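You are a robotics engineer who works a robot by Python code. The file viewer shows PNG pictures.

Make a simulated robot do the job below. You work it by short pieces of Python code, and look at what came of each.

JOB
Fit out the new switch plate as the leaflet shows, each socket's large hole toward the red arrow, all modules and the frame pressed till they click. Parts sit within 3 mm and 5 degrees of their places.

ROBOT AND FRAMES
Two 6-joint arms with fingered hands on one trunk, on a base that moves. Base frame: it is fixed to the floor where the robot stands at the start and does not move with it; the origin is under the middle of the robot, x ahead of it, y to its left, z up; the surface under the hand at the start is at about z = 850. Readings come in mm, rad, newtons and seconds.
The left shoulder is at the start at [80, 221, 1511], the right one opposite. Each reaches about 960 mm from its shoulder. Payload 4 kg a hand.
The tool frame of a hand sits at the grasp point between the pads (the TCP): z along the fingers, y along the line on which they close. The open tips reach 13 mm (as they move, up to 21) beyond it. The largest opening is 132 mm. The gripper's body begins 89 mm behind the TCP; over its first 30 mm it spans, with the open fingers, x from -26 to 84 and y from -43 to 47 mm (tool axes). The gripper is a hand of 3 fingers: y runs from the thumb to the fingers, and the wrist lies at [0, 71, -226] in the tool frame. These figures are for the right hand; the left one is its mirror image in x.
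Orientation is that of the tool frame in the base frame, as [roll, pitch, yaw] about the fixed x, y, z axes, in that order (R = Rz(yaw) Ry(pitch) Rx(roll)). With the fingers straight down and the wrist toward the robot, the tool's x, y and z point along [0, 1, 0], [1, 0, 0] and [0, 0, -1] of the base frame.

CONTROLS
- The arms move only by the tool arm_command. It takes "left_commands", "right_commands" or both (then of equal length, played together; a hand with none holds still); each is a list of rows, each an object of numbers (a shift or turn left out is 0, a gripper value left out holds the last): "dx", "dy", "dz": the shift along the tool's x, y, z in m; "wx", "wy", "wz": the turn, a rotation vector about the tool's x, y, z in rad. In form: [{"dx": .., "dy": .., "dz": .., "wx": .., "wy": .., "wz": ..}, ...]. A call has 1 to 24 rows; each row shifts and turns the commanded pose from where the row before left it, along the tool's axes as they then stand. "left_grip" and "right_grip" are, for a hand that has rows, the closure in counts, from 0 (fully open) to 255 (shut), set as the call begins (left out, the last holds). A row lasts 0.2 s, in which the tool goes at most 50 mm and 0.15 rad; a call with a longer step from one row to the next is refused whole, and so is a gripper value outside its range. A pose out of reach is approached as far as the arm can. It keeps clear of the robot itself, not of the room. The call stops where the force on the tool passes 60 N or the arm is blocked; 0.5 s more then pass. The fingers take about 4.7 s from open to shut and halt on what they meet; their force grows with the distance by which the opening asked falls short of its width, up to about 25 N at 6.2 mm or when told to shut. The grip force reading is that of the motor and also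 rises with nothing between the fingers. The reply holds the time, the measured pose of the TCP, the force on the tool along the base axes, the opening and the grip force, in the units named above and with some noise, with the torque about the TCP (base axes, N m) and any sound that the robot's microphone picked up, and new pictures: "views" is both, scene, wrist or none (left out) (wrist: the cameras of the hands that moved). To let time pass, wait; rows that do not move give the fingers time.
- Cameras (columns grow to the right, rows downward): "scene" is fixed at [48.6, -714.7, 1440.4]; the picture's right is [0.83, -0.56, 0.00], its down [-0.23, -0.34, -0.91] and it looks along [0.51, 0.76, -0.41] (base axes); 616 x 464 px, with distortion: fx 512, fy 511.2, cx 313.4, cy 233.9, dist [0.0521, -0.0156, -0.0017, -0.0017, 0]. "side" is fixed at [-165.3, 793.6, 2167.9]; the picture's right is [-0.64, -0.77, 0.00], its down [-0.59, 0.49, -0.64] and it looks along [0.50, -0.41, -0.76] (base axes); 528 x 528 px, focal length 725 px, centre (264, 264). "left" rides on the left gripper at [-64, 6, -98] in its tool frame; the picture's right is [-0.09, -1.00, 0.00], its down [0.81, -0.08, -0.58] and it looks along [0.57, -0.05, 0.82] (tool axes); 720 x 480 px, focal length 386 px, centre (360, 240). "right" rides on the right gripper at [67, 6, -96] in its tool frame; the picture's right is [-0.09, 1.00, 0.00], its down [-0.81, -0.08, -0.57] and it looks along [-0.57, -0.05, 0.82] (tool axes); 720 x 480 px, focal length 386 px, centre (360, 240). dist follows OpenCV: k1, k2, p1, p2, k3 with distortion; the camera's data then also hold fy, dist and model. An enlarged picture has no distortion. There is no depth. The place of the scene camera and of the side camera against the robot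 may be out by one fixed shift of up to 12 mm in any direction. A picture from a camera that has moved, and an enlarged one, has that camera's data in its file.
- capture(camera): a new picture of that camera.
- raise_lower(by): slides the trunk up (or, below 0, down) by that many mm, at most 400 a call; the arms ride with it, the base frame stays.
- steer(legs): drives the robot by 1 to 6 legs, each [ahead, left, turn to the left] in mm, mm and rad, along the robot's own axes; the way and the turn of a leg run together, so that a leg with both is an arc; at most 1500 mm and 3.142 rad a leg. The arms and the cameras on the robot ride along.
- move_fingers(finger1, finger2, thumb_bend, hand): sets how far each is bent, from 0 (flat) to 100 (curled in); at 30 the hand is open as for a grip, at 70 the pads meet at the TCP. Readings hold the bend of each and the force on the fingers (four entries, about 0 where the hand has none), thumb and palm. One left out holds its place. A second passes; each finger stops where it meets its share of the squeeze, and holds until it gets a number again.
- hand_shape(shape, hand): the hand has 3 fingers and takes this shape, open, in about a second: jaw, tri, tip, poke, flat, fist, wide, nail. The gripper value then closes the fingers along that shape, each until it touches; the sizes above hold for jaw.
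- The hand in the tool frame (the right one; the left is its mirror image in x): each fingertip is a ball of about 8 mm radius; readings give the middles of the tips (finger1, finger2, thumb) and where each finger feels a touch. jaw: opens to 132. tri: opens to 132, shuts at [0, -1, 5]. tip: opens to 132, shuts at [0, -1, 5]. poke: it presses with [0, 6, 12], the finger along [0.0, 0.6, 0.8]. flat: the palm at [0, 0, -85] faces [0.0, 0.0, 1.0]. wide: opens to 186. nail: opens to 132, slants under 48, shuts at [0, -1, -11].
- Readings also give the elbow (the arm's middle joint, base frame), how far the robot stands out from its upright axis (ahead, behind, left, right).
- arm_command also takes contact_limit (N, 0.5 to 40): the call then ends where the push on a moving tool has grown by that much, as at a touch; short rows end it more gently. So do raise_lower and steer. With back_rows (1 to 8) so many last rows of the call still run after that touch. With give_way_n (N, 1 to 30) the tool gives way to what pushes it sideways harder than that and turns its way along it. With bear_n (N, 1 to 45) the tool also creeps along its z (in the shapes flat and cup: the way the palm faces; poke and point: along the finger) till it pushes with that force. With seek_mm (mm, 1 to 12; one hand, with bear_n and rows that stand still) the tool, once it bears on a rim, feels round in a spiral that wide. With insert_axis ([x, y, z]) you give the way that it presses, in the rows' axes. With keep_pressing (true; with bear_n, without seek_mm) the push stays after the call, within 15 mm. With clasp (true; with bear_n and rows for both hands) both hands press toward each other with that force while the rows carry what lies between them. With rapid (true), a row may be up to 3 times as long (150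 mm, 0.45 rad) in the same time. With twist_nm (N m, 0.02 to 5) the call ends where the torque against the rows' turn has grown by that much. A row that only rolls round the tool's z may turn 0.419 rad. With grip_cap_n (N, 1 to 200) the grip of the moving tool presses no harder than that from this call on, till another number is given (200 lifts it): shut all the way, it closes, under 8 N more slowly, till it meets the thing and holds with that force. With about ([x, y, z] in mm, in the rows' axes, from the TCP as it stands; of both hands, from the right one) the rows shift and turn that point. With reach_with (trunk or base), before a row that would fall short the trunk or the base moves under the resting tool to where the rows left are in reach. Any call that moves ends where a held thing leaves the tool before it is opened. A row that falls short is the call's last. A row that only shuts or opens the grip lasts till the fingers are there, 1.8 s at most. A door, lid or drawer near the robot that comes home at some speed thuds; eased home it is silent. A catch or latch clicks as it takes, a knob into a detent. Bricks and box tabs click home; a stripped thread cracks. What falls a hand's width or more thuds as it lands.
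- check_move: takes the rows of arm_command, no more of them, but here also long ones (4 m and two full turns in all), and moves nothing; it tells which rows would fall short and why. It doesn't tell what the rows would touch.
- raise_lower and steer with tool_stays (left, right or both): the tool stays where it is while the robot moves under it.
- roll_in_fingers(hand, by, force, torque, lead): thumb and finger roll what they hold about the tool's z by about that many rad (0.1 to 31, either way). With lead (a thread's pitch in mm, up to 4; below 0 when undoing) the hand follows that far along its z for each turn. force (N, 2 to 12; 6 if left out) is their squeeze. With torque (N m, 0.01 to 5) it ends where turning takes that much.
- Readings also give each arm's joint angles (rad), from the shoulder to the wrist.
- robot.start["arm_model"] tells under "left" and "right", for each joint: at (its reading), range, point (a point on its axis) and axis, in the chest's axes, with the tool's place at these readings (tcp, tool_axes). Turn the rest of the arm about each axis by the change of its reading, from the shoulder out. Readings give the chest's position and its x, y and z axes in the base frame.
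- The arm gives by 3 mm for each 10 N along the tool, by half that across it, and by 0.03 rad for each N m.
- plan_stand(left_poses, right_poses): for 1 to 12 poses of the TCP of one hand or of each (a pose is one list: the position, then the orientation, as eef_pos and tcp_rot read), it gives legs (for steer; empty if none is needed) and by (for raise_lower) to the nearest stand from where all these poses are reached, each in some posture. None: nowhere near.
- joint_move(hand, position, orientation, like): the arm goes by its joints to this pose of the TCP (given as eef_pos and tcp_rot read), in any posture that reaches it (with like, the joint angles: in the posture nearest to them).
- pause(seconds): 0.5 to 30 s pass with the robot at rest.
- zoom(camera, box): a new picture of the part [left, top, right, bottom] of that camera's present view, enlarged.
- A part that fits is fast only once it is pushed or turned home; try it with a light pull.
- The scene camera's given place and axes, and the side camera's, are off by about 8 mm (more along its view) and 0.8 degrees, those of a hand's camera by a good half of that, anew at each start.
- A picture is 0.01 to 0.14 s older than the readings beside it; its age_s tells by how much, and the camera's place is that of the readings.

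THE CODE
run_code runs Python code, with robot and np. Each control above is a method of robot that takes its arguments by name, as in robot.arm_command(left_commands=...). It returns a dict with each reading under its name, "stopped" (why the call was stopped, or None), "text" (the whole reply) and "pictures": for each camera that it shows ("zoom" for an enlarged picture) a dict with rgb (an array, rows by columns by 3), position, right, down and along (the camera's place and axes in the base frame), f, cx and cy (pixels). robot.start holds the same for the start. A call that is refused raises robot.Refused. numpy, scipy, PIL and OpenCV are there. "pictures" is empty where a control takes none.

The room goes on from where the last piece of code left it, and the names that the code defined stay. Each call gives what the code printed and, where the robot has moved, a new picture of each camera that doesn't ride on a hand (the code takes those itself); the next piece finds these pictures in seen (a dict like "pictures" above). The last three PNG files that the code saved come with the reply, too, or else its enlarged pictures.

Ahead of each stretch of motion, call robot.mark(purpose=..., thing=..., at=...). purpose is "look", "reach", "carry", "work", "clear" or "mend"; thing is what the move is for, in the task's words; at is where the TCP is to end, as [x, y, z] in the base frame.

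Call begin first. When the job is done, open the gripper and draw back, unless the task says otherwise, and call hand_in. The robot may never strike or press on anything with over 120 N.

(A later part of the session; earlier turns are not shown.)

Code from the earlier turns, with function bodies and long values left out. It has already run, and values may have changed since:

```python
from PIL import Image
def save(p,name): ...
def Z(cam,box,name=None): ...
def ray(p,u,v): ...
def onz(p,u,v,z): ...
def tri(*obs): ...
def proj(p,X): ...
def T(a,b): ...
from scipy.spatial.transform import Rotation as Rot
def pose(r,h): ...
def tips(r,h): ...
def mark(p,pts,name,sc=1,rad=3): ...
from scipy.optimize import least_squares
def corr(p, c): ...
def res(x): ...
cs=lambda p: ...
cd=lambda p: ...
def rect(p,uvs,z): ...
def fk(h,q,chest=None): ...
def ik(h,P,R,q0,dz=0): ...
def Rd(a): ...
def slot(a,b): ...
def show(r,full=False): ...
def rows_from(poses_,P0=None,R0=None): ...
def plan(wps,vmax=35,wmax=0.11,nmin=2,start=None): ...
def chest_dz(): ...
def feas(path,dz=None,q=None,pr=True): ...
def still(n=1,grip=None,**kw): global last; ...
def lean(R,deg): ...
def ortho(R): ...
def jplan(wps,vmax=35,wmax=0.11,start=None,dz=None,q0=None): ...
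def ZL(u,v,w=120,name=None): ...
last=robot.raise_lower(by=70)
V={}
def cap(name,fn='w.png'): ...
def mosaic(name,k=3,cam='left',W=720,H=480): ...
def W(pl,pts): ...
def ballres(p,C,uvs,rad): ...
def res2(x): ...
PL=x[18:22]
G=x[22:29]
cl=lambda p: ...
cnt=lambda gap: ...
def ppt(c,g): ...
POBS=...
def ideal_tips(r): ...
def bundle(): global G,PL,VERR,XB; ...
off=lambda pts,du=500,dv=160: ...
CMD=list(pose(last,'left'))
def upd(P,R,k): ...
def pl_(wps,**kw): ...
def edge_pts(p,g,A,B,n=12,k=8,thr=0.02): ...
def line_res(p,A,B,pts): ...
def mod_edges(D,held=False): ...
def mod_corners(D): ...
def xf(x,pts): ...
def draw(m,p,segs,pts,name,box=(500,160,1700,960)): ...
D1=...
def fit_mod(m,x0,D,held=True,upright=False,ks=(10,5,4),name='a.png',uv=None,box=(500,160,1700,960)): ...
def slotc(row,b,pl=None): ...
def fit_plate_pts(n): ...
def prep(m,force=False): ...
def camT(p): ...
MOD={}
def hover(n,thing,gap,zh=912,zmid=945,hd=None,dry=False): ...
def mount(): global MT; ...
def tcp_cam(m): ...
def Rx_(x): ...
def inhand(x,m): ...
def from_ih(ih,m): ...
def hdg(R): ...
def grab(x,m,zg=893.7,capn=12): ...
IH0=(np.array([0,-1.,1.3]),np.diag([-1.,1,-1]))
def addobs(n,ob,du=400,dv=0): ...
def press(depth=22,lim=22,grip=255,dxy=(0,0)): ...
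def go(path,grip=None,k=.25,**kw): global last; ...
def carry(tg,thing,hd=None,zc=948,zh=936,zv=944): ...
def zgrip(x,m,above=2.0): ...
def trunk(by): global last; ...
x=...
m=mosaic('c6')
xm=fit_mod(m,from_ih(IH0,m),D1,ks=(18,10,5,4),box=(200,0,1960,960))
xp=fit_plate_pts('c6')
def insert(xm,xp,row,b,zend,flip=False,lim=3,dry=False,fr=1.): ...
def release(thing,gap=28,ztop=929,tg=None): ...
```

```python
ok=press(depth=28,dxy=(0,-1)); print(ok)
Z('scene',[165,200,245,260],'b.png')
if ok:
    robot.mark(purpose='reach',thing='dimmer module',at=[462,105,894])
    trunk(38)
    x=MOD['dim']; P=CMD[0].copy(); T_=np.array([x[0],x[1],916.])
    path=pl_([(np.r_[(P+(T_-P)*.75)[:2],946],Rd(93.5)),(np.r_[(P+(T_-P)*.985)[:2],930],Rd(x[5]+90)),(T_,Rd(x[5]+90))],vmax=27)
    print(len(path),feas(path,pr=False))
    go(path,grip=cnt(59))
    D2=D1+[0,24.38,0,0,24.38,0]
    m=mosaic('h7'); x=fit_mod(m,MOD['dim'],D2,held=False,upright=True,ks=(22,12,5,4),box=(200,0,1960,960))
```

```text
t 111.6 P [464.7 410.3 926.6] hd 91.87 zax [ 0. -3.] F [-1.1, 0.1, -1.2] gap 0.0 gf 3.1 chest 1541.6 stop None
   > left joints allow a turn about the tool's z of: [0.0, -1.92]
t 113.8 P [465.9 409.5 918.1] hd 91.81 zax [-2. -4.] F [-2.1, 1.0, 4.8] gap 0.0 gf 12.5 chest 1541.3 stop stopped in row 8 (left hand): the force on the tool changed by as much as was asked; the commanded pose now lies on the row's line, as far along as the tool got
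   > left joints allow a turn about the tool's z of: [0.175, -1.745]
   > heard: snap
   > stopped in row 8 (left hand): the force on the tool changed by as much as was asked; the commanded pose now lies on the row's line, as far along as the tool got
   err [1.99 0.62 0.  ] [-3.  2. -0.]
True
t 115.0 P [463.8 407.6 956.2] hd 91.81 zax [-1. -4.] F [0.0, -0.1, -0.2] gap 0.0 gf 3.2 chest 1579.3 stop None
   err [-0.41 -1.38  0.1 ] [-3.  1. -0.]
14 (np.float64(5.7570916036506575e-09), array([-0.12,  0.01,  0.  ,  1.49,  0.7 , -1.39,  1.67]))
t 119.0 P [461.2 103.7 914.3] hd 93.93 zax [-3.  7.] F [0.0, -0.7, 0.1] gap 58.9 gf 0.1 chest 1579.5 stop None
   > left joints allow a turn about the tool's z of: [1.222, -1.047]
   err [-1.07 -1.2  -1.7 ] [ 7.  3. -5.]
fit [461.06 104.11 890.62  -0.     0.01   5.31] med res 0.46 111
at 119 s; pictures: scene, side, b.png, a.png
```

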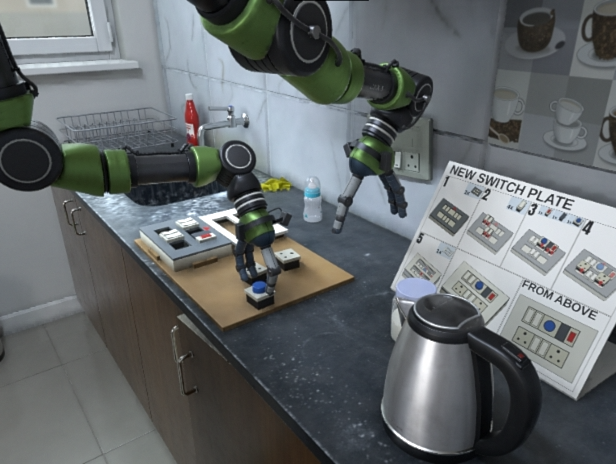

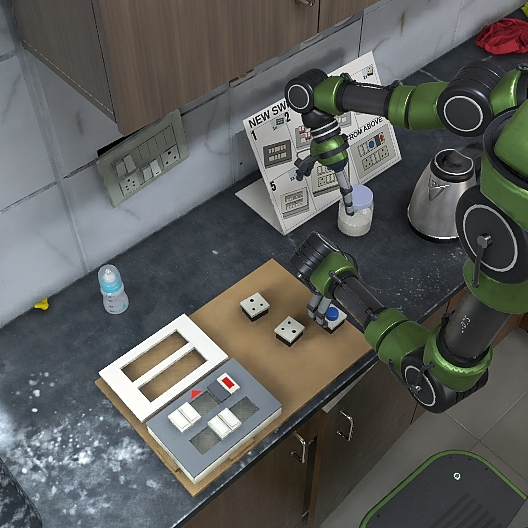

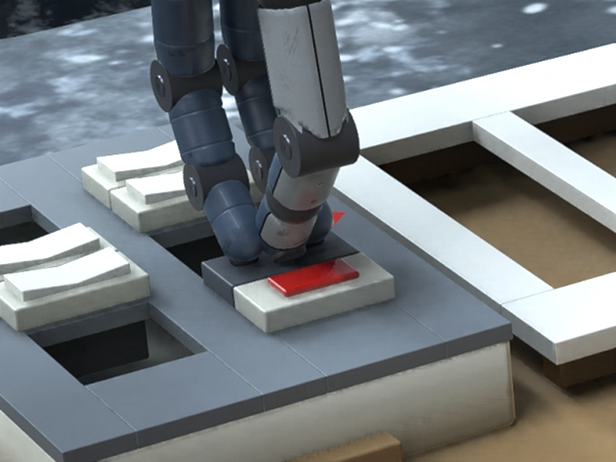

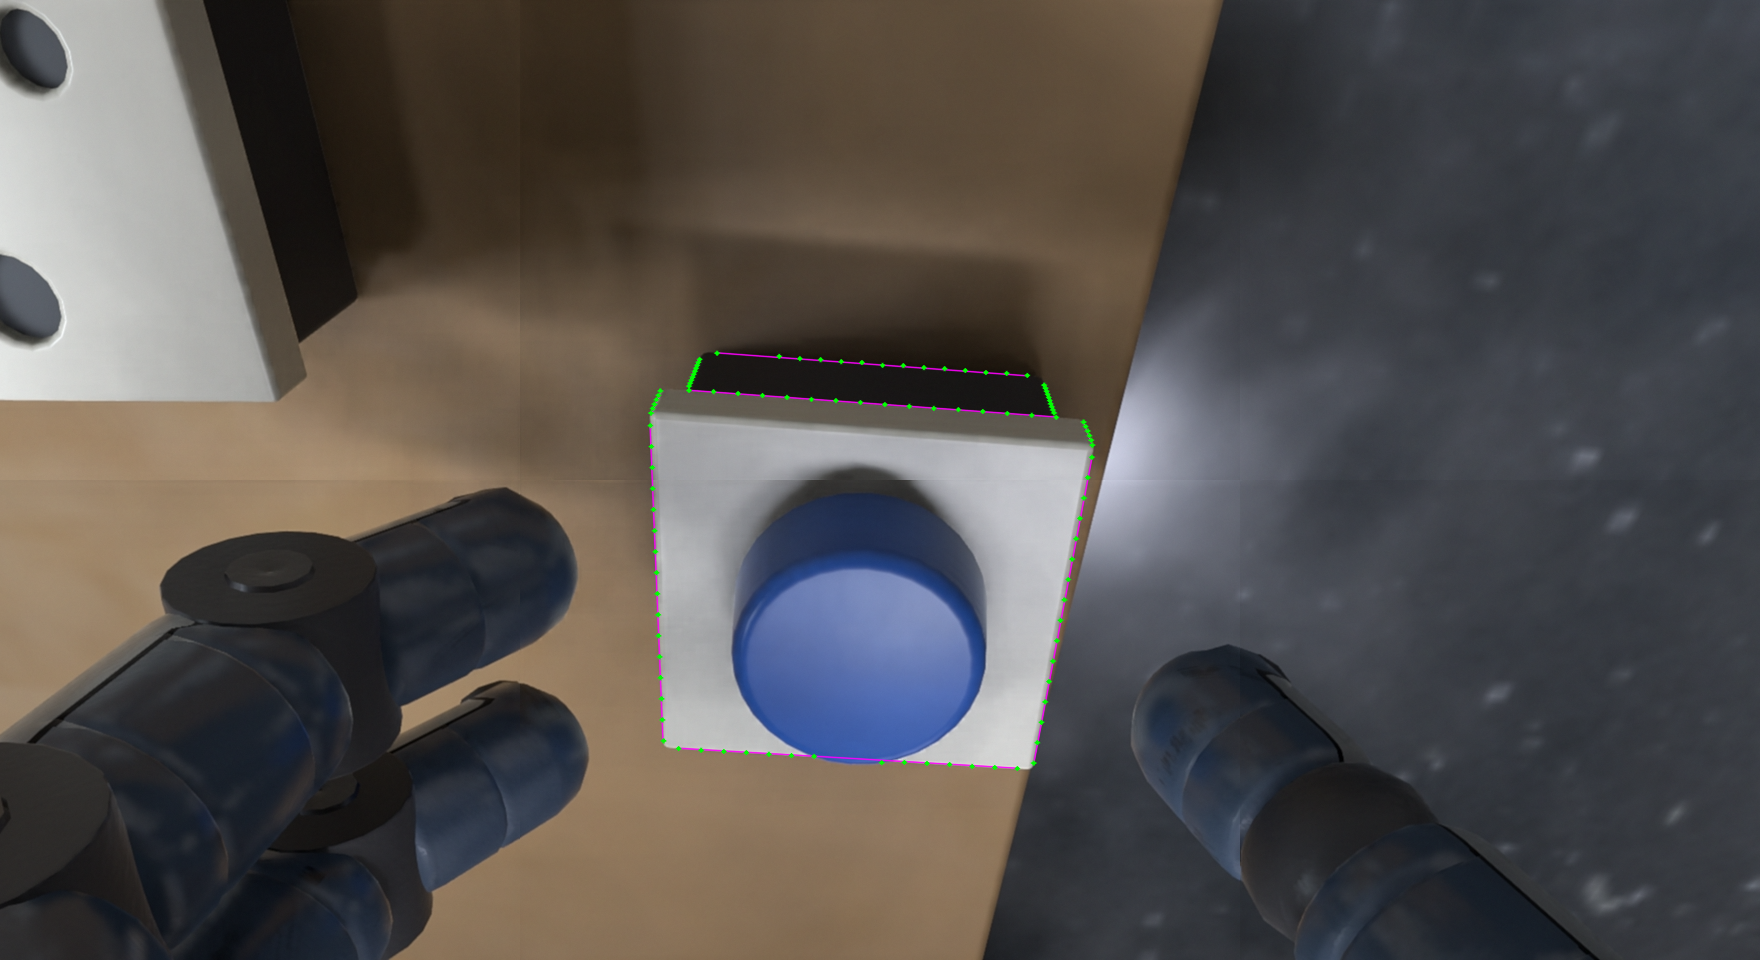

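```python
grab(x,V['h7'],zg=zgrip(x,V['h7']))
assert 42<last['left_finger_gap']<50
carry(slotc(1,0)+[.5,-.5,0],'dimmer module',zc=947,zh=936,zv=945)
m=mosaic('c7'); xm=fit_mod(m,from_ih(IH0,m),D2,ks=(18,10,5,4),box=(200,0,2160,960))
```

```text
height over top 22.63557366219095 22.299999999999955 23.575000000000045
corr [ 0.49 -0.14] 1.47
t 120.2 P [460.9 105.  894.1] hd 95.53 zax [-0.  2.] F [-0.8, 0.7, -0.3] gap 58.9 gf 0.1 chest 1579.5 stop None
   > left joints allow a turn about the tool's z of: [1.396, -1.047]
   err [-1.59  0.54 -1.01] [ 2.  0. -1.]
t 121.5 P [460.9 104.9 893.9] hd 95.53 zax [-0.  2.] F [-0.5, 0.1, 0.0] gap 44.1 gf 12.7 chest 1579.5 stop None
   > left joints allow a turn about the tool's z of: [1.396, -1.047]
[[-11.0, 24.1, 5.2], [11.9, 24.2, 5.7], [-0.1, -24.5, 3.1]] [5.9, 5.9, 0.1, 0.1, 11.8, 0.2]
17 4.413379494965797e-09 [ 0.66  0.29  0.    1.19  0.58 -1.87  1.02]
t 125.8 P [463.3 446.6 935.9] hd 92.90 zax [2. 1.] F [0.1, 0.1, -0.5] gap 44.0 gf 12.0 chest 1579.0 stop None
   > left joints allow a turn about the tool's z of: [0.349, -1.92]
   err [ 0.8  -0.18 -0.1 ] [ 1. -2.  1.]
[[-11.4, 24.5, 5.0], [11.7, 25.5, 6.0], [0.1, -24.7, 4.4]]
fit [463.52 446.86 932.72  -0.52  -0.19   2.56] med res 0.56 107
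at 126 s; pictures: scene, side, a.png
```

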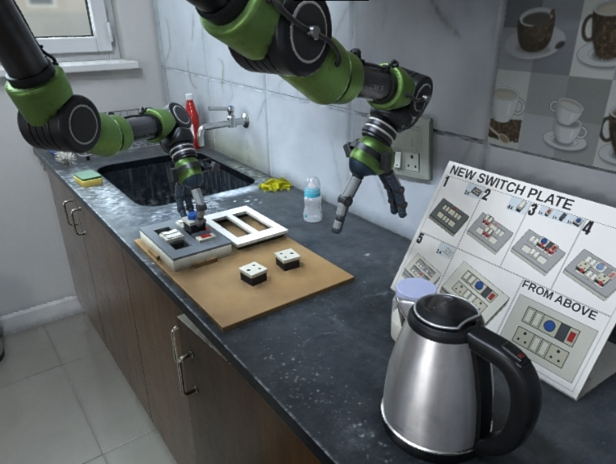

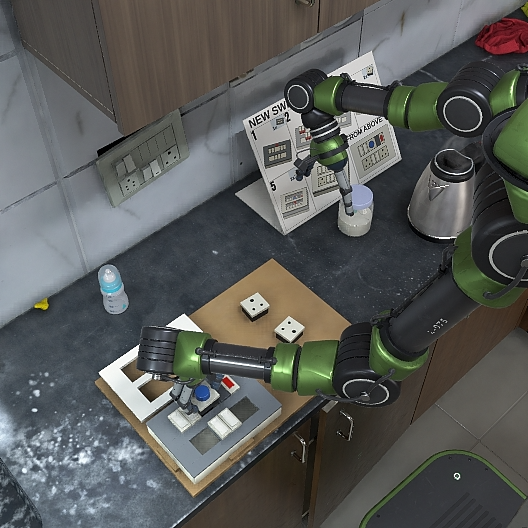

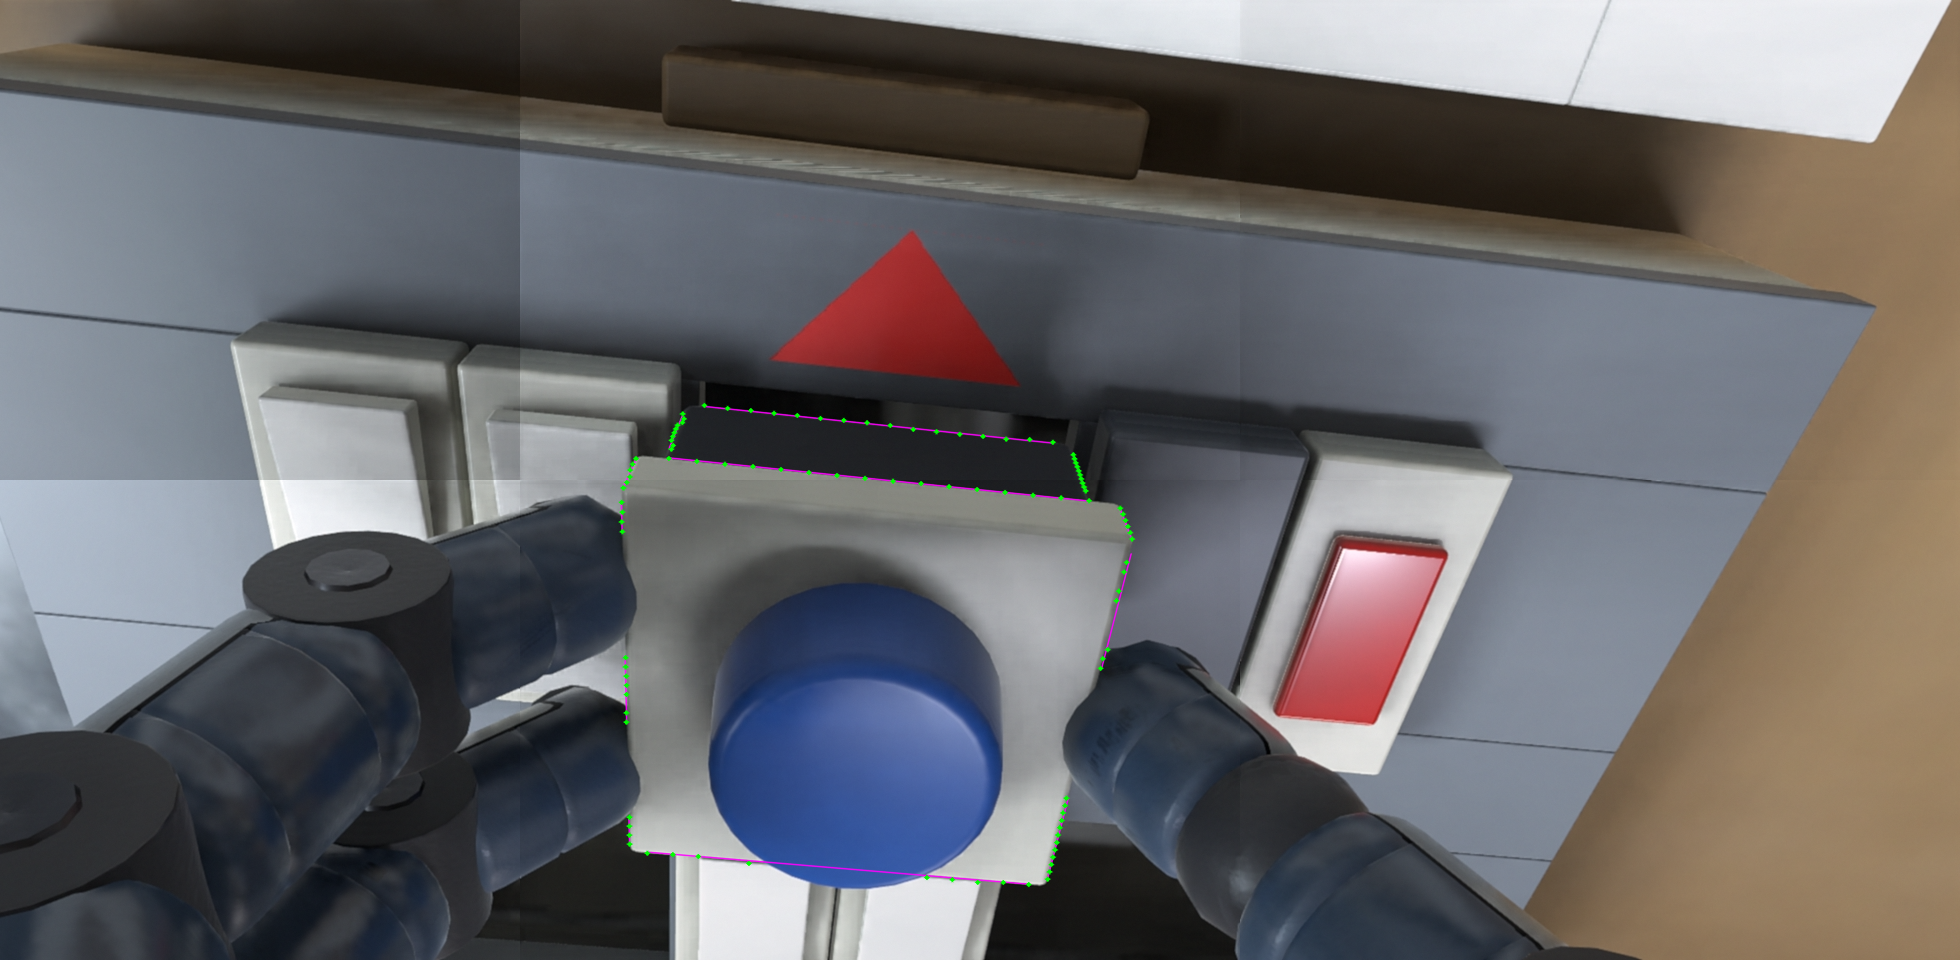

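```python
addobs('c7',{('o',1,-1):(1877,306),('e',1,1,-1):(1767,493),('e',1,-1,-1):(1615,752),('e',-1,1,-1):(1552,860),(1,1,-1,1):(1077,421),(1,1,1,-1):(699,381),('e',1,-1,1):(34,613)},du=200)
xp=fit_plate_pts('c7')
assert abs(xp[3])<.7 and abs(xp[4])<.7
insert(xm,xp,1,0,924.3,fr=.6)
Z('left',[260,95,500,255],'a.png')
Z('scene',[160,198,240,258],'b.png')
```

```text
plate [432.96 444.06 897.    -0.07   0.02   2.57] 0.8294247904479389
bottom [463.63 446.59 902.73] slot [463.81 445.44 896.99] dR [0.44 0.22 0.02]
d [ 0.25 -1.29  0.01]
t 127.0 P [462.6 446.2 925.1] hd 92.90 zax [2. 3.] F [0.4, -0.9, 0.6] gap 44.0 gf 12.2 chest 1579.0 stop None
   > left joints allow a turn about the tool's z of: [0.349, -1.92]
   err [-0.35  0.76  0.8 ] [-2. -4.  0.]
[6.1, 5.7, 0.0, 0.1, 11.5, 0.1]
at 127 s; pictures: scene, side, a.png, b.png
```

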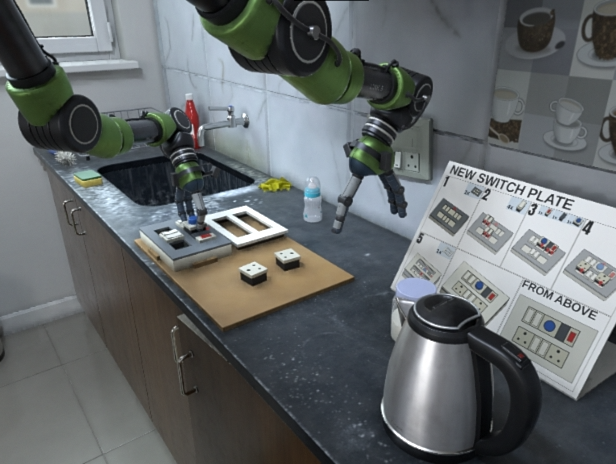

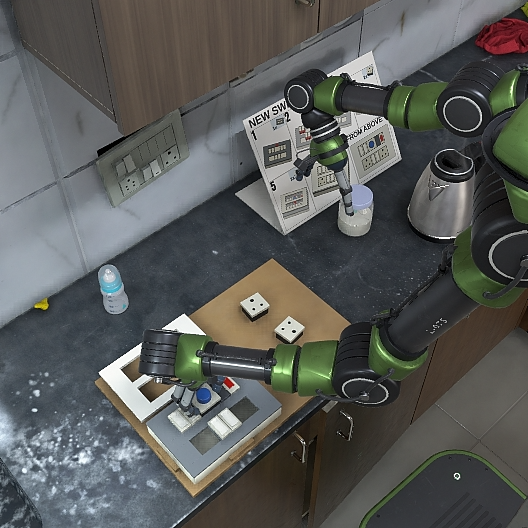

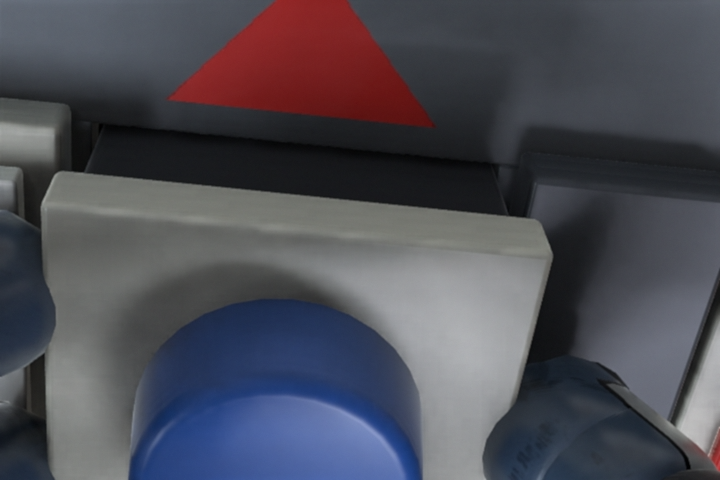

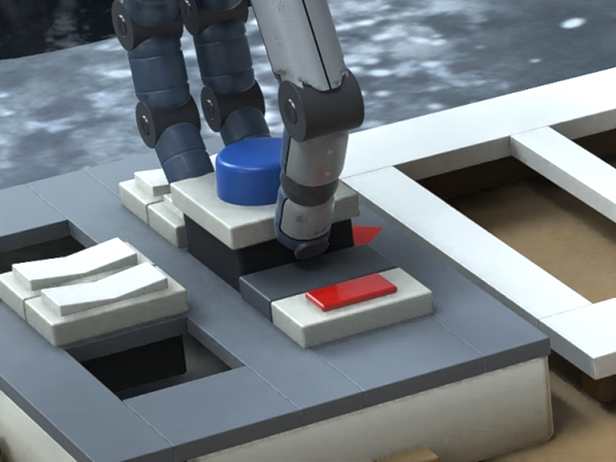

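```python
P=CMD[0].copy(); R=CMD[1]
robot.mark(purpose='work',thing='dimmer module (press till it clicks)',at=[float(P[0]),float(P[1]),919])
go([(P,R),(P+[0,0,.3],R),(P+[0,0,.6],R)],grip=cnt(52))
m=mosaic('r7'); Image.fromarray(m['rgb'][160:960,500:1700]).save('a.png')
Z('scene',[160,198,240,258],'b.png')
```

```text
t 128.5 P [462.3 446.  925.1] hd 92.90 zax [-0.  3.] F [0.0, 0.0, 1.1] gap 51.0 gf 0.1 chest 1579.0 stop None
   > left joints allow a turn about the tool's z of: [0.349, -1.92]
   err [-0.56  0.37  0.  ] [-2. -1.  0.]
at 129 s; pictures: scene, side, a.png, b.png
```

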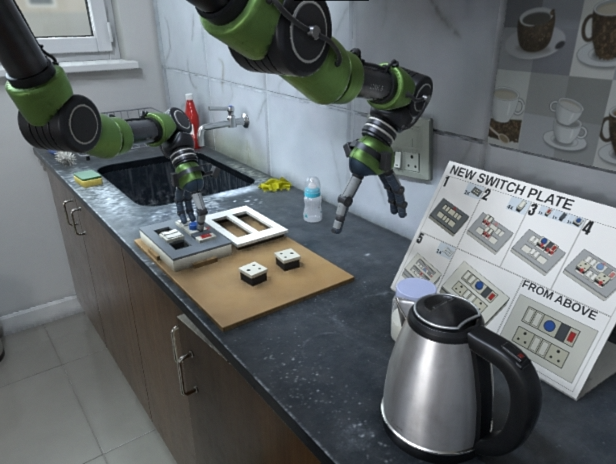

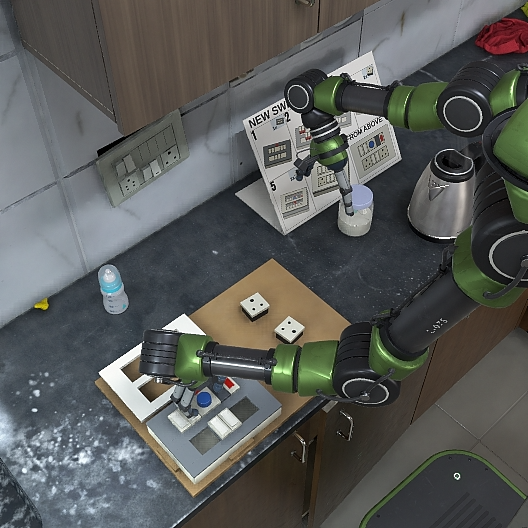

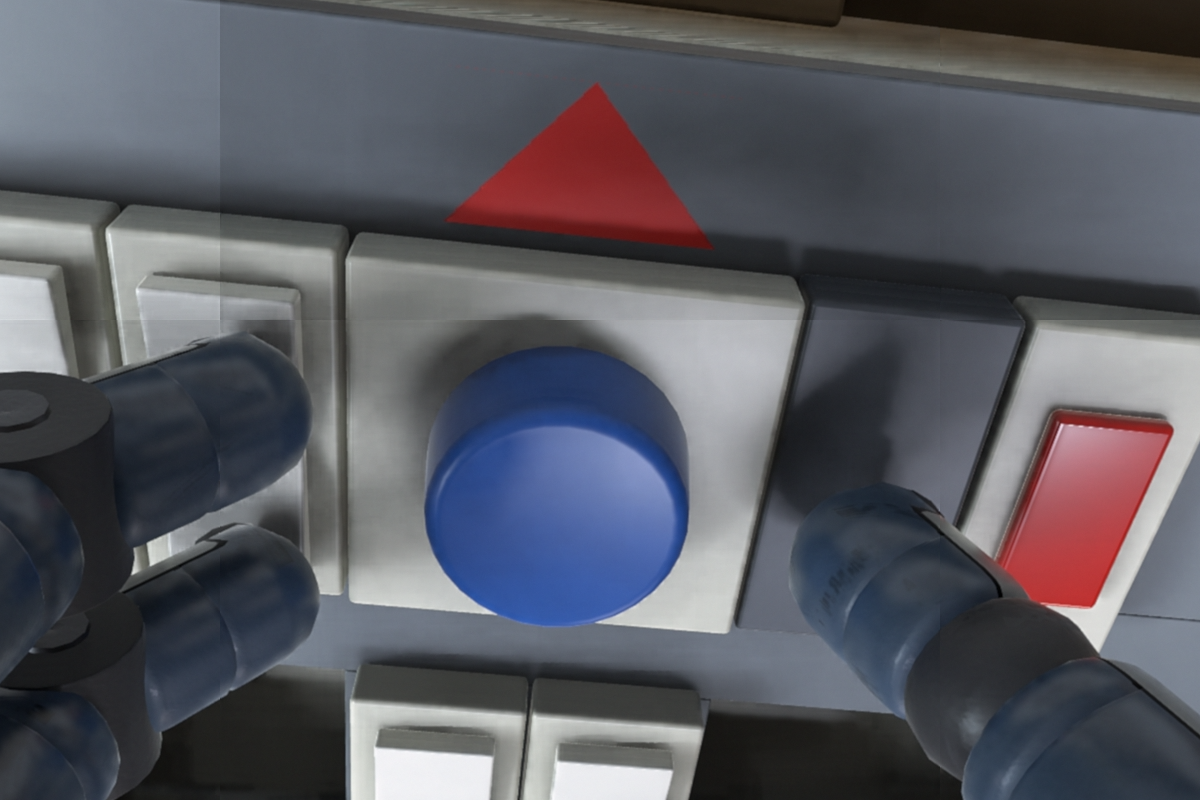

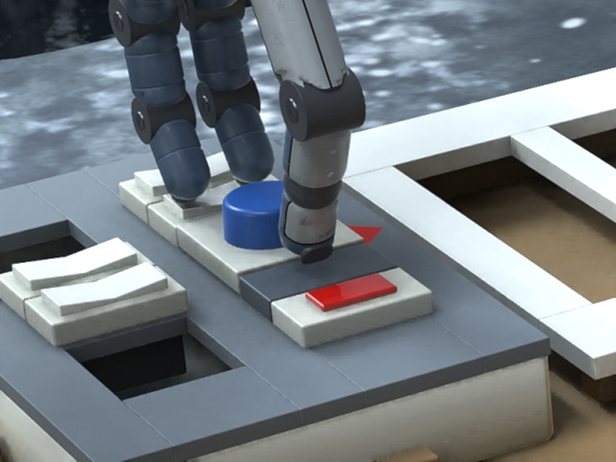

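```python
P=CMD[0].copy(); R=CMD[1]
go([(P+[0.3,-.8,.5],R),(P+[0.5,-1.4,.5],R),(P+[0.5,-1.6,.5],R),(P+[0.5,-1.6,0],R),(P+[0.5,-1.6,-1],R)],grip=cnt(25)); print(last['left_fingertips'],last['left_finger forces'])
Z('left',[260,100,500,260],'a.png')
ok=press(depth=24,grip=None,lim=25); print(ok)
Z('scene',[160,198,240,258],'b.png')
```

```text
t 130.5 P [463.2 444.3 923.8] hd 92.90 zax [-0.  1.] F [-0.1, 0.8, 0.1] gap 23.7 gf 0.1 chest 1579.0 stop None
   > left joints allow a turn about the tool's z of: [0.524, -1.92]
   err [-0.02  0.18 -0.3 ] [-3. -1.  0.]
[[-12.2, 19.5, 6.1], [12.1, 20.8, 6.1], [-0.3, -21.4, 3.7]] [0.2, 0.0, 0.1, 0.0, 0.0, 0.0]
t 132.5 P [463.7 444.3 919.8] hd 92.73 zax [-3.  4.] F [-2.1, -2.3, 2.8] gap 26.2 gf 8.6 chest 1578.6 stop stopped in row 8 (left hand): the force on the tool changed by as much as was asked; the commanded pose now lies on the row's line, as far along as the tool got
   > left joints allow a turn about the tool's z of: [0.524, -1.92]
   > heard: snap
   > stopped in row 8 (left hand): the force on the tool changed by as much as was asked; the commanded pose now lies on the row's line, as far along as the tool got
   err [0.48 0.13 0.  ] [ 1.  3. -3.]
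True
at 133 s; pictures: scene, side, a.png, b.png
```

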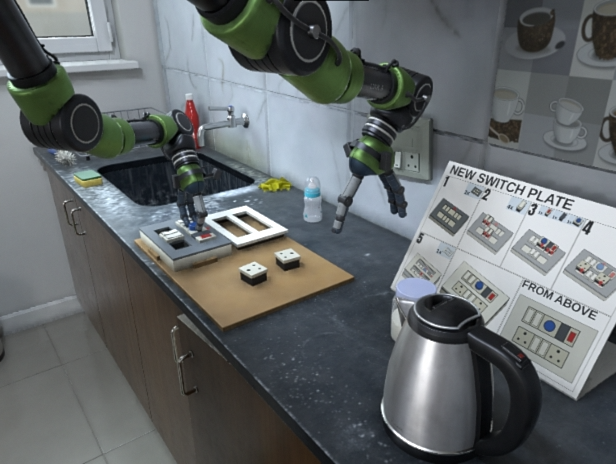

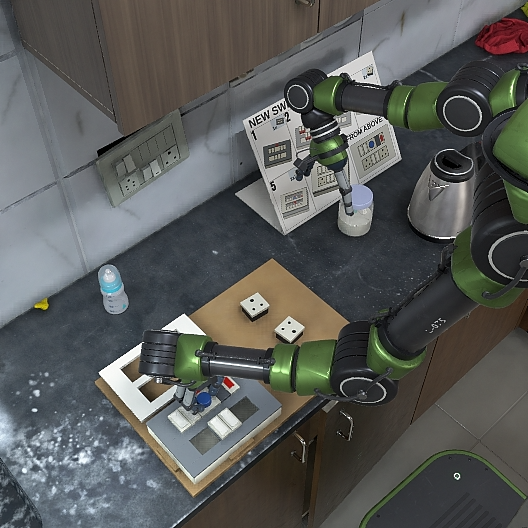

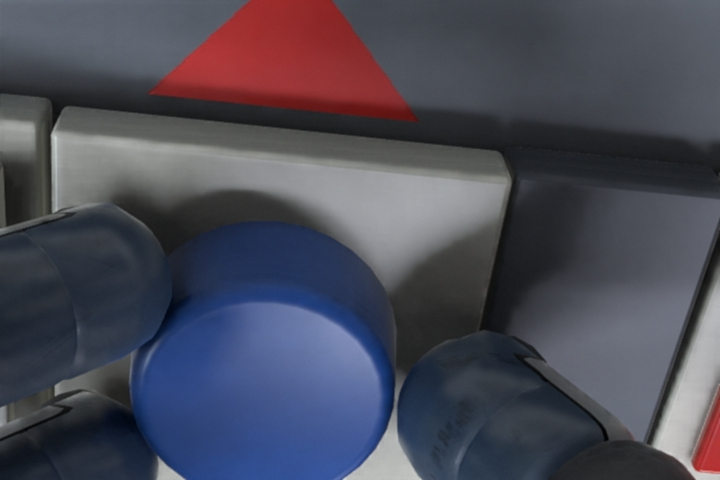

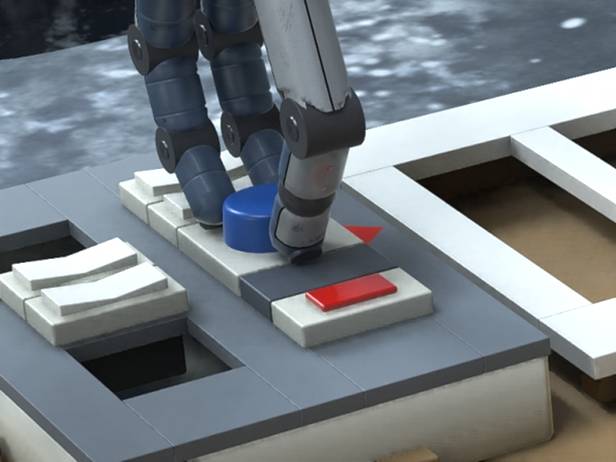

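```python
print(chest_dz())
for z in (894,905,915,925,945):
    for ln in (0,2,4,6,8,12):
        R=Rot.from_euler('z',9.4,degrees=True).as_matrix()@lean(Rd(0),ln)
        q,e=ik('left',np.r_[MOD['sockB'][:2],z],R,[0,.3,0,1.1,.1,-1.9,.1],chest_dz())
        if e<.002: print(z,ln,q); break
    else: print(z,'none',e)
for b in (2,-2):
    for z in (936,948,958):
        for a in (92.8,182.6):
            q,e=ik('left',np.r_[slotc(-1,b)[:2],z],Rd(a),[.6,.1,0,1.5,.6,-1.5,1.8],chest_dz()); print(b,z,a,q,round(e,3))
```

```text
67.29999999999995
894 2 [-0.03  0.31  0.    1.04  0.13 -2.    0.21]
905 6 [-0.04  0.25  0.    1.18  0.12 -2.01  0.22]
915 12 [-0.05  0.16  0.    1.33  0.11 -1.97  0.23]
925 12 [-0.05  0.16  0.    1.36  0.11 -2.    0.23]
945 none 0.053815073994737145
2 936 92.8 [ 0.83  0.24  0.    1.26  0.52 -1.98  0.89] 0.0
2 936 182.6 [ 0.83 -0.04  0.    1.6   0.54 -1.09  2.22] 0.0
2 948 92.8 [ 0.83  0.23  0.    1.3   0.53 -2.01  0.91] 0.004
2 948 182.6 [ 0.83 -0.04  0.    1.64  0.53 -1.12  2.24] 0.0
2 958 92.8 [ 0.82  0.22  0.    1.35  0.54 -2.01  0.93] 0.033
2 958 182.6 [ 0.83 -0.05  0.    1.67  0.52 -1.14  2.26] 0.0
-2 936 92.8 [ 0.65  0.06  0.    1.49  0.6  -1.93  1.07] 0.0
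-2 936 182.6 [ 0.6  -0.2   0.    1.76  0.42 -0.98  2.46] 0.0
-2 948 92.8 [ 0.65  0.06  0.    1.53  0.61 -1.96  1.09] 0.0
-2 948 182.6 [ 0.6  -0.2   0.    1.8   0.41 -1.01  2.48] 0.0
-2 958 92.8 [ 0.65  0.05  0.    1.56  0.61 -1.98  1.11] 0.0
-2 958 182.6 [ 0.6  -0.21  0.    1.83  0.4  -1.04  2.49] 0.0
at 133 s; pictures: none, as the robot has not moved
```

```python
x=MOD['sockA']; P=CMD[0].copy(); T_=np.array([x[0],x[1],913.]); R=CMD[1]
robot.mark(purpose='reach',thing='first socket',at=[float(x[0]),float(x[1]),894])
path=[(P+[0,0,1.5],R),(P+[0,0,7],R)]+plan([(P+[1,-1,22],R),(np.r_[(P+(T_-P)*.2)[:2],950],Rd(91.5)),(np.r_[(P+(T_-P)*.75)[:2],940],Rd(88)),(np.r_[(P+(T_-P)*.97)[:2],924],Rd(x[5]+90)),(T_,Rd(x[5]+90))],vmax=28,start=(P+[0,0,7],R))
print(len(path),feas(path,pr=False)); print([p[0] for p in path[:5]])
go(path,grip=cnt(59))
m=mosaic('h8'); x=fit_mod(m,MOD['sockA'],D2,held=False,upright=True,ks=(22,12,5,4),box=(200,0,1960,960))
Z('scene',[140,200,240,275],'b.png')
```

```text
15 (np.float64(5.518405261817142e-09), array([ 0.12,  0.45,  0.  ,  0.88,  0.69, -1.5 ,  1.28]))
[array([463.29, 444.19, 921.3 ]), array([463.29, 444.19, 926.8 ]), array([463.57, 443.91, 935.6 ]), array([467.11, 438.57, 945.  ]), array([481.18, 412.44, 949.39])]
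t 136.3 P [591.5 212.4 912. ] hd 86.64 zax [1. 3.] F [0.7, 0.7, 0.8] gap 58.6 gf 0.1 chest 1579.8 stop None
   > left joints allow a turn about the tool's z of: [0.873, -1.396]
   err [-0.52 -0.29 -1.  ] [ 3. -1. -2.]
fit [592.08 210.77 890.86  -0.01   0.01  -3.49] med res 0.63 113
at 136 s; pictures: scene, side, a.png, b.png
```

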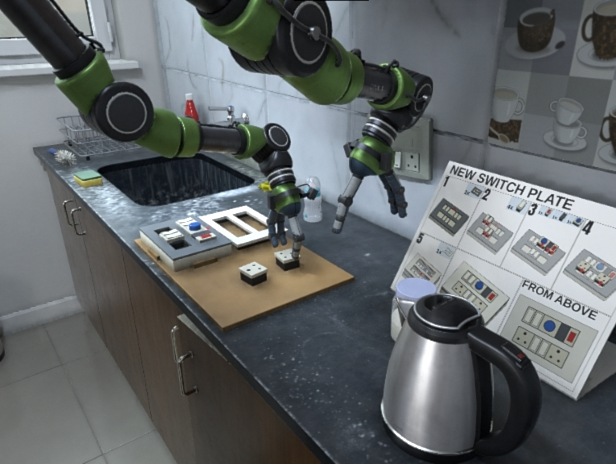

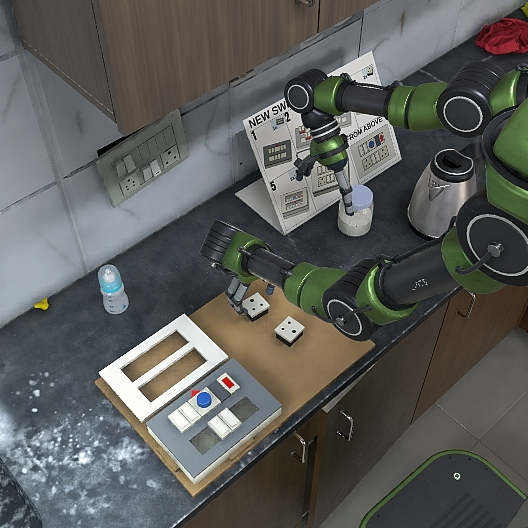

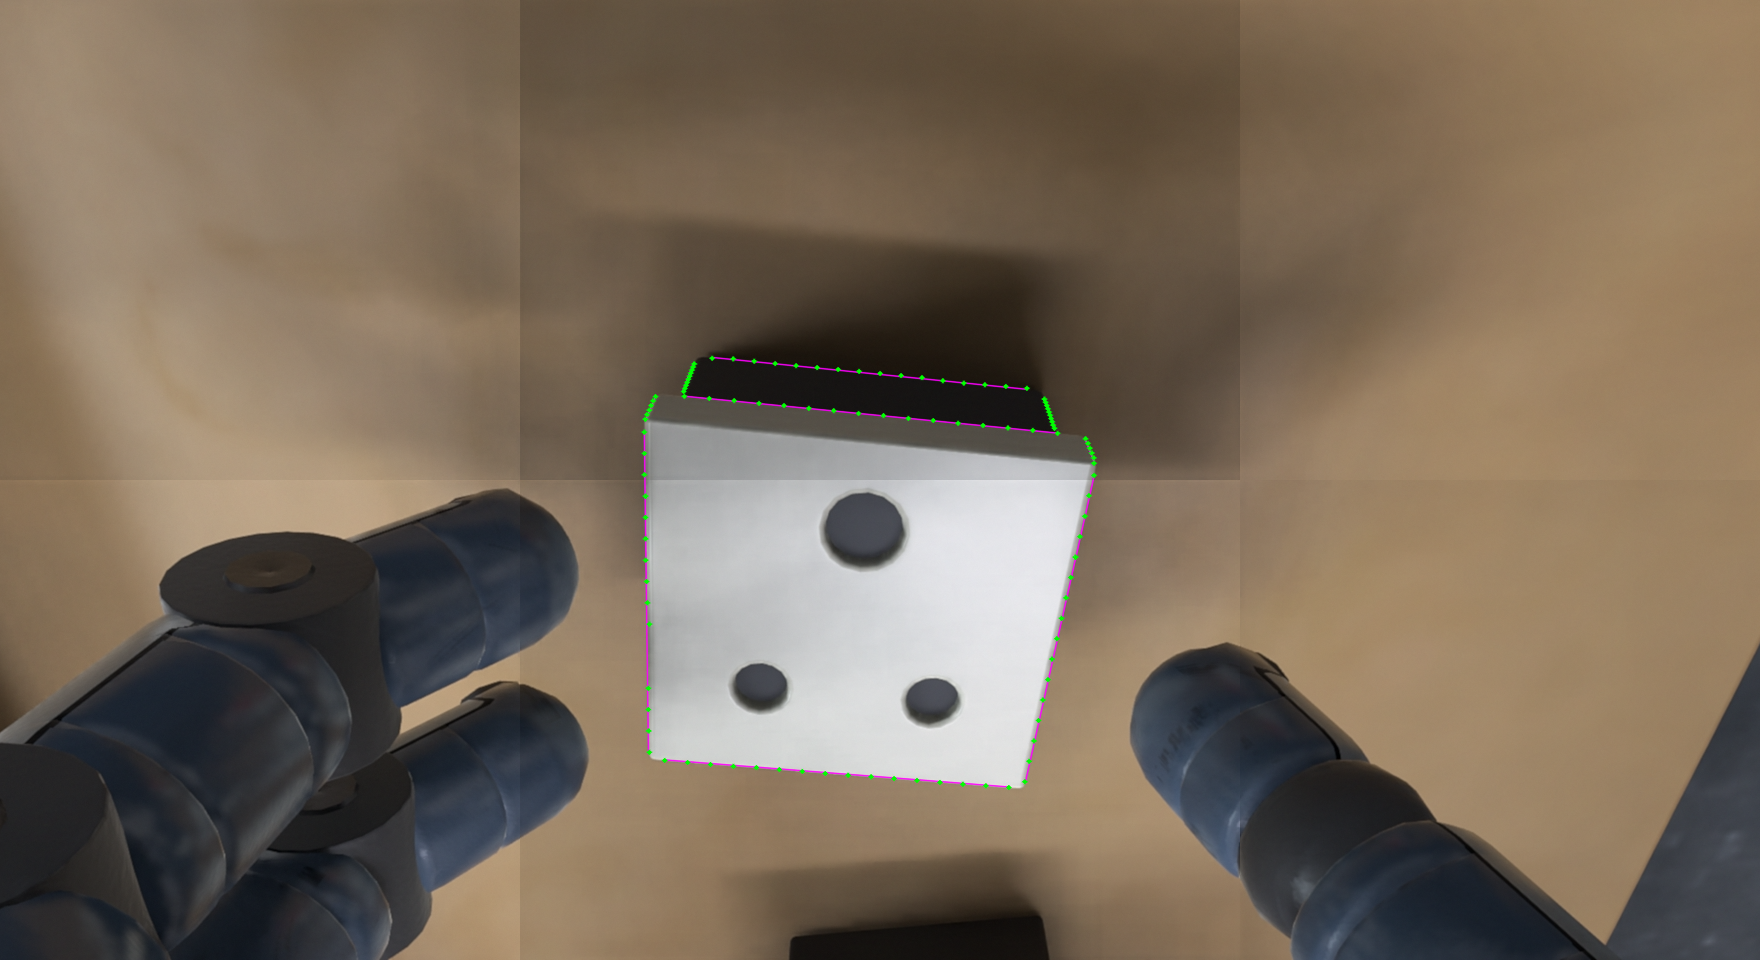

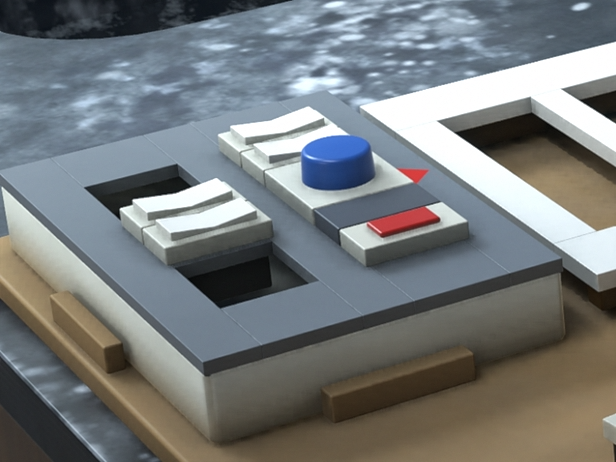

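```python
xs2={'h7':fit_mod(V['h7'],MOD['dim'],D2,held=False,upright=True,ks=(22,12,5,4),name=None),'h8':x}
EP={n:[edge_pts(cl(V[n]),prep(V[n]),*xf(xs2[n],e),k=5) for e in mod_edges(D2)] for n in xs2}
def f(z):
    o=[]; D=D2.copy(); D[1]=z[0]; D[4]=z[1]
    for i,n in enumerate(xs2):
        y=np.r_[z[2+4*i:5+4*i],0,0,z[5+4*i]]
        for e,pts in zip(mod_edges(D),EP[n]): o+=list(line_res(cl(V[n]),*xf(y,e),pts))
    return np.array(o)
s=least_squares(f,np.r_[D2[[1,4]],xs2['h7'][[0,1,2,5]],xs2['h8'][[0,1,2,5]]],loss='soft_l1'); print(s.x,np.median(abs(s.fun)),D2)
D2[1],D2[4]=s.x[:2]
x=fit_mod(m,x,D2,held=False,upright=True,ks=(5,4),name=None)
grab(x,V['h8'],zg=zgrip(x,V['h8']))
assert 42<last['left_finger_gap']<50
carry(slotc(-1,-2)+[.5,-1.5,0],'first socket',zc=947,zh=936,zv=944)
m=mosaic('c8'); xm=fit_mod(m,from_ih(IH0,m),D2,ks=(18,10,5,4),box=(200,0,1960,960))
```

```text
fit [461.06 104.11 890.62  -0.     0.01   5.31] med res 0.46 111
[ 47.83  43.98 461.25 104.14 890.99   5.32 592.28 210.76 891.25  -3.46] 0.27392439451177497 [44.06 47.97  8.87 39.42 44.39 29.75]
fit [592.23 210.77 891.14  -0.01  -0.01  -3.46] med res 0.28 112
height over top 19.17456033172573 20.0 20.75
corr [0.53 0.37] -0.19
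t 137.4 P [592.9 212.3 892.5] hd 86.64 zax [-1.  3.] F [0.2, 0.0, 0.1] gap 58.6 gf 0.1 chest 1579.8 stop None
   > left joints allow a turn about the tool's z of: [0.524, -1.396]
   err [ 0.48 -0.69 -2.66] [3. 1. 2.]
t 138.6 P [592.9 212.  892.3] hd 86.64 zax [-1.  3.] F [-0.4, 0.1, -0.7] gap 43.3 gf 12.5 chest 1579.8 stop None
   > left joints allow a turn about the tool's z of: [0.524, -1.396]
[[-11.2, 25.0, 5.4], [11.8, 25.4, 5.5], [0.3, -23.6, 4.1]] [5.7, 5.7, 0.0, 0.0, 11.3, 0.0]
14 7.946267447266564e-11 [ 0.65  0.06  0.    1.49  0.6  -1.92  1.07]
t 141.8 P [402.7 393.7 935.4] hd 92.55 zax [ 4. -2.] F [-0.3, -0.7, -0.2] gap 43.3 gf 11.5 chest 1579.2 stop None
   > left joints allow a turn about the tool's z of: [0.175, -1.92]
   err [-0.27 -0.61 -0.6 ] [-2. -4. -5.]
[[-10.4, 24.2, 4.3], [11.9, 25.6, 5.2], [0.3, -23.3, 4.5]]
fit [402.06 393.26 934.59  -0.91  -0.66   2.37] med res 0.50 118
at 142 s; pictures: scene, side, a.png
```

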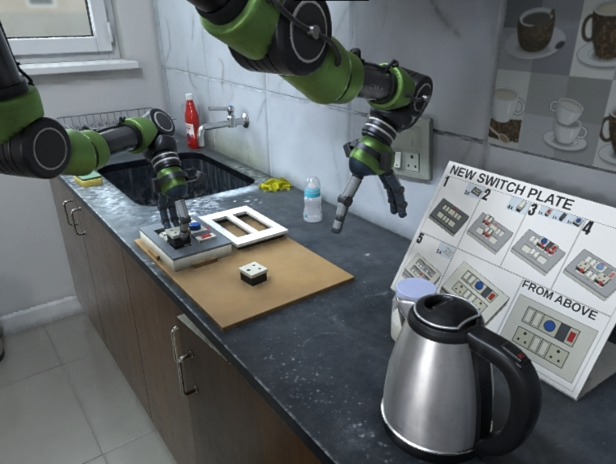

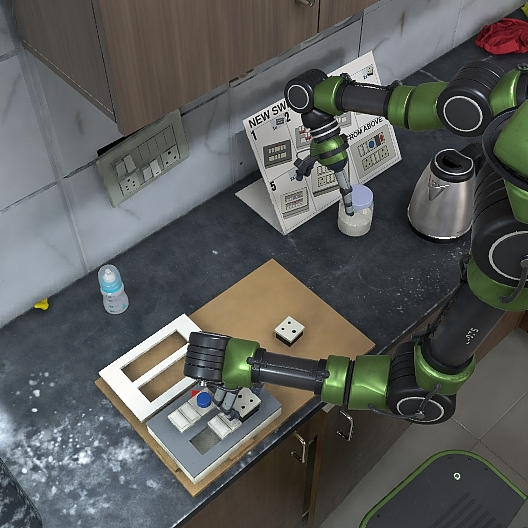

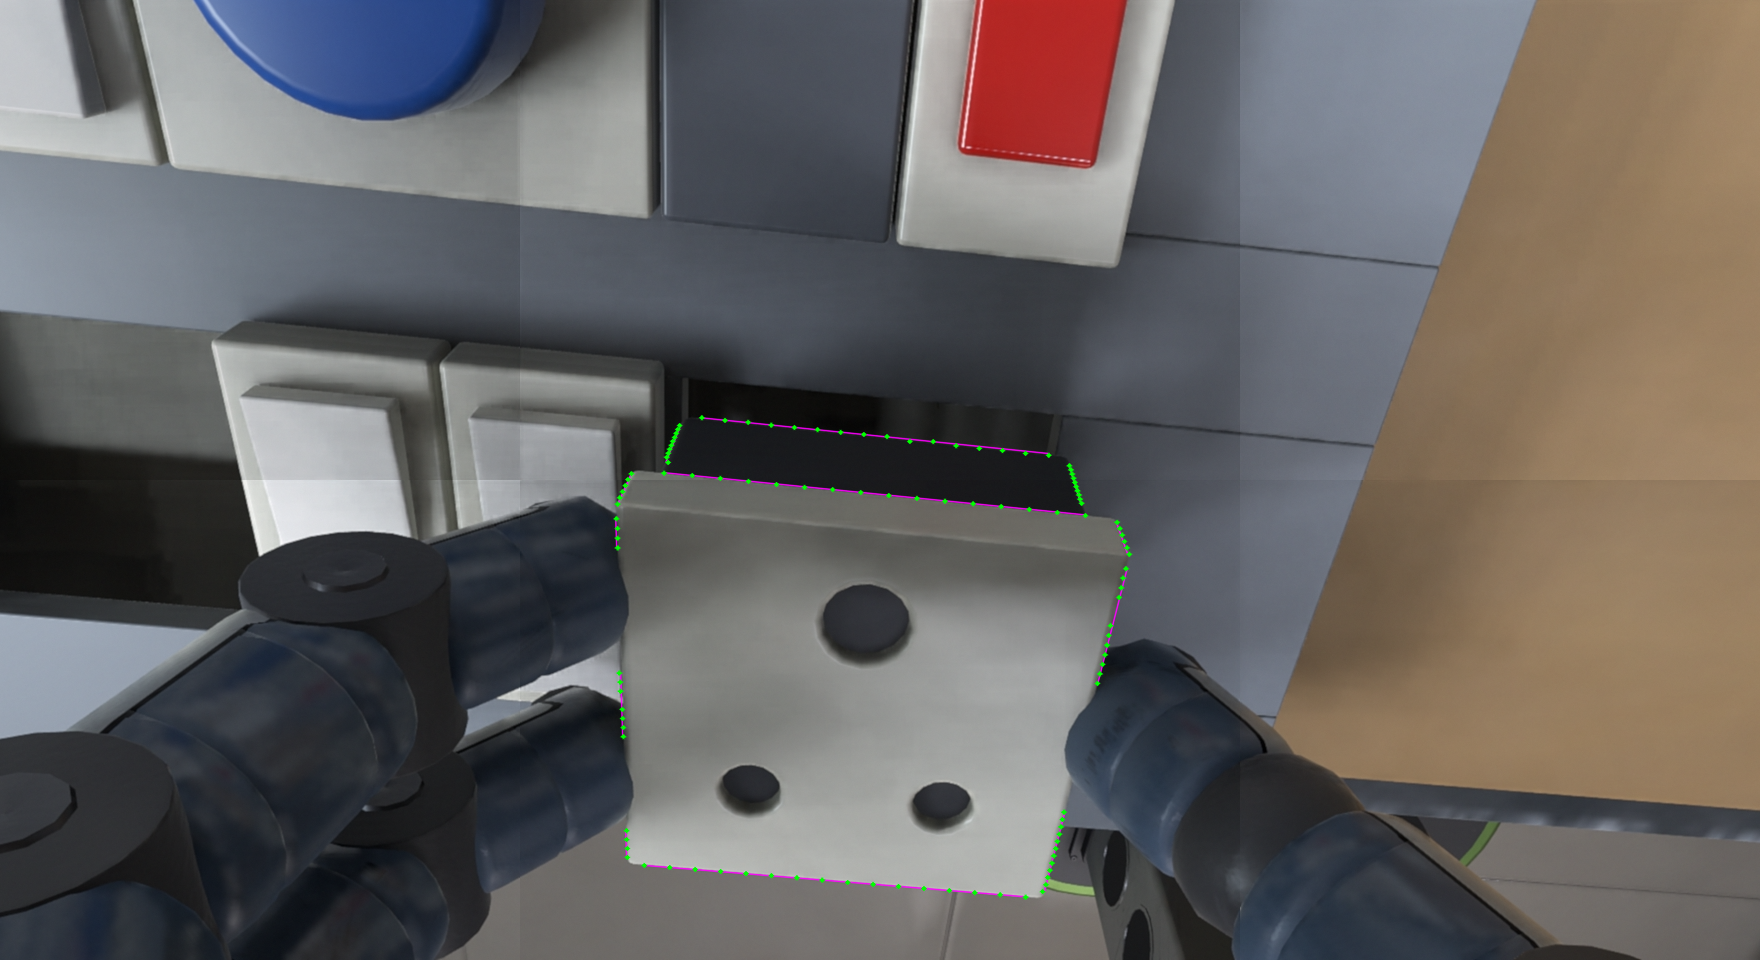

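```python
def fit_plate_pts(n):
    p=cl(V[n]); ob=POBS[n]
    s=least_squares(lambda x:np.r_[(proj(p,xf(x,[ppt(q,G) for q in ob]))-np.array(list(ob.values()))).ravel(),x[3]/.12,x[4]/.12],np.r_[PL[:3],0,0,PL[3]]); print('plate',s.x,s.fun.std()); return s.x
addobs('c8',{('e',1,-1,-1):(1439,267),('e',-1,1,-1):(1375,446),('e',-1,-1,-1):(1277,718),(-1,1,-3,0):(1061,415),(-1,1,-1,-1):(683,378)},du=200)
xp=fit_plate_pts('c8')
insert(xm,xp,-1,-2,923.8,fr=.6)
Z('left',[260,95,500,255],'a.png')
Z('scene',[150,210,230,270],'b.png')
```

```text
plate [432.43 443.32 897.19  -0.11   0.07   2.41] 1.1598697637524138
bottom [402.42 392.8  904.6 ] slot [403.63 393.3  897.32] dR [0.78 0.76 0.04]
d [1.45 0.26 0.01]
t 143.6 P [404.5 395.6 924.2] hd 93.07 zax [-8.  3.] F [-1.0, 1.3, 1.4] gap 43.7 gf 11.9 chest 1579.1 stop stopped in row 4 (left hand): the force on the tool changed by as much as was asked; the commanded pose now lies on the row's line, as far along as the tool got
   > left joints allow a turn about the tool's z of: [0.175, -1.92]
   > stopped in row 4 (left hand): the force on the tool changed by as much as was asked; the commanded pose now lies on the row's line, as far along as the tool got
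   err [0.15 1.18 0.  ] [-4.  1.  4.]
[7.1, 6.6, 0.1, 0.1, 13.0, 0.0]
at 144 s; pictures: scene, side, a.png, b.png
```

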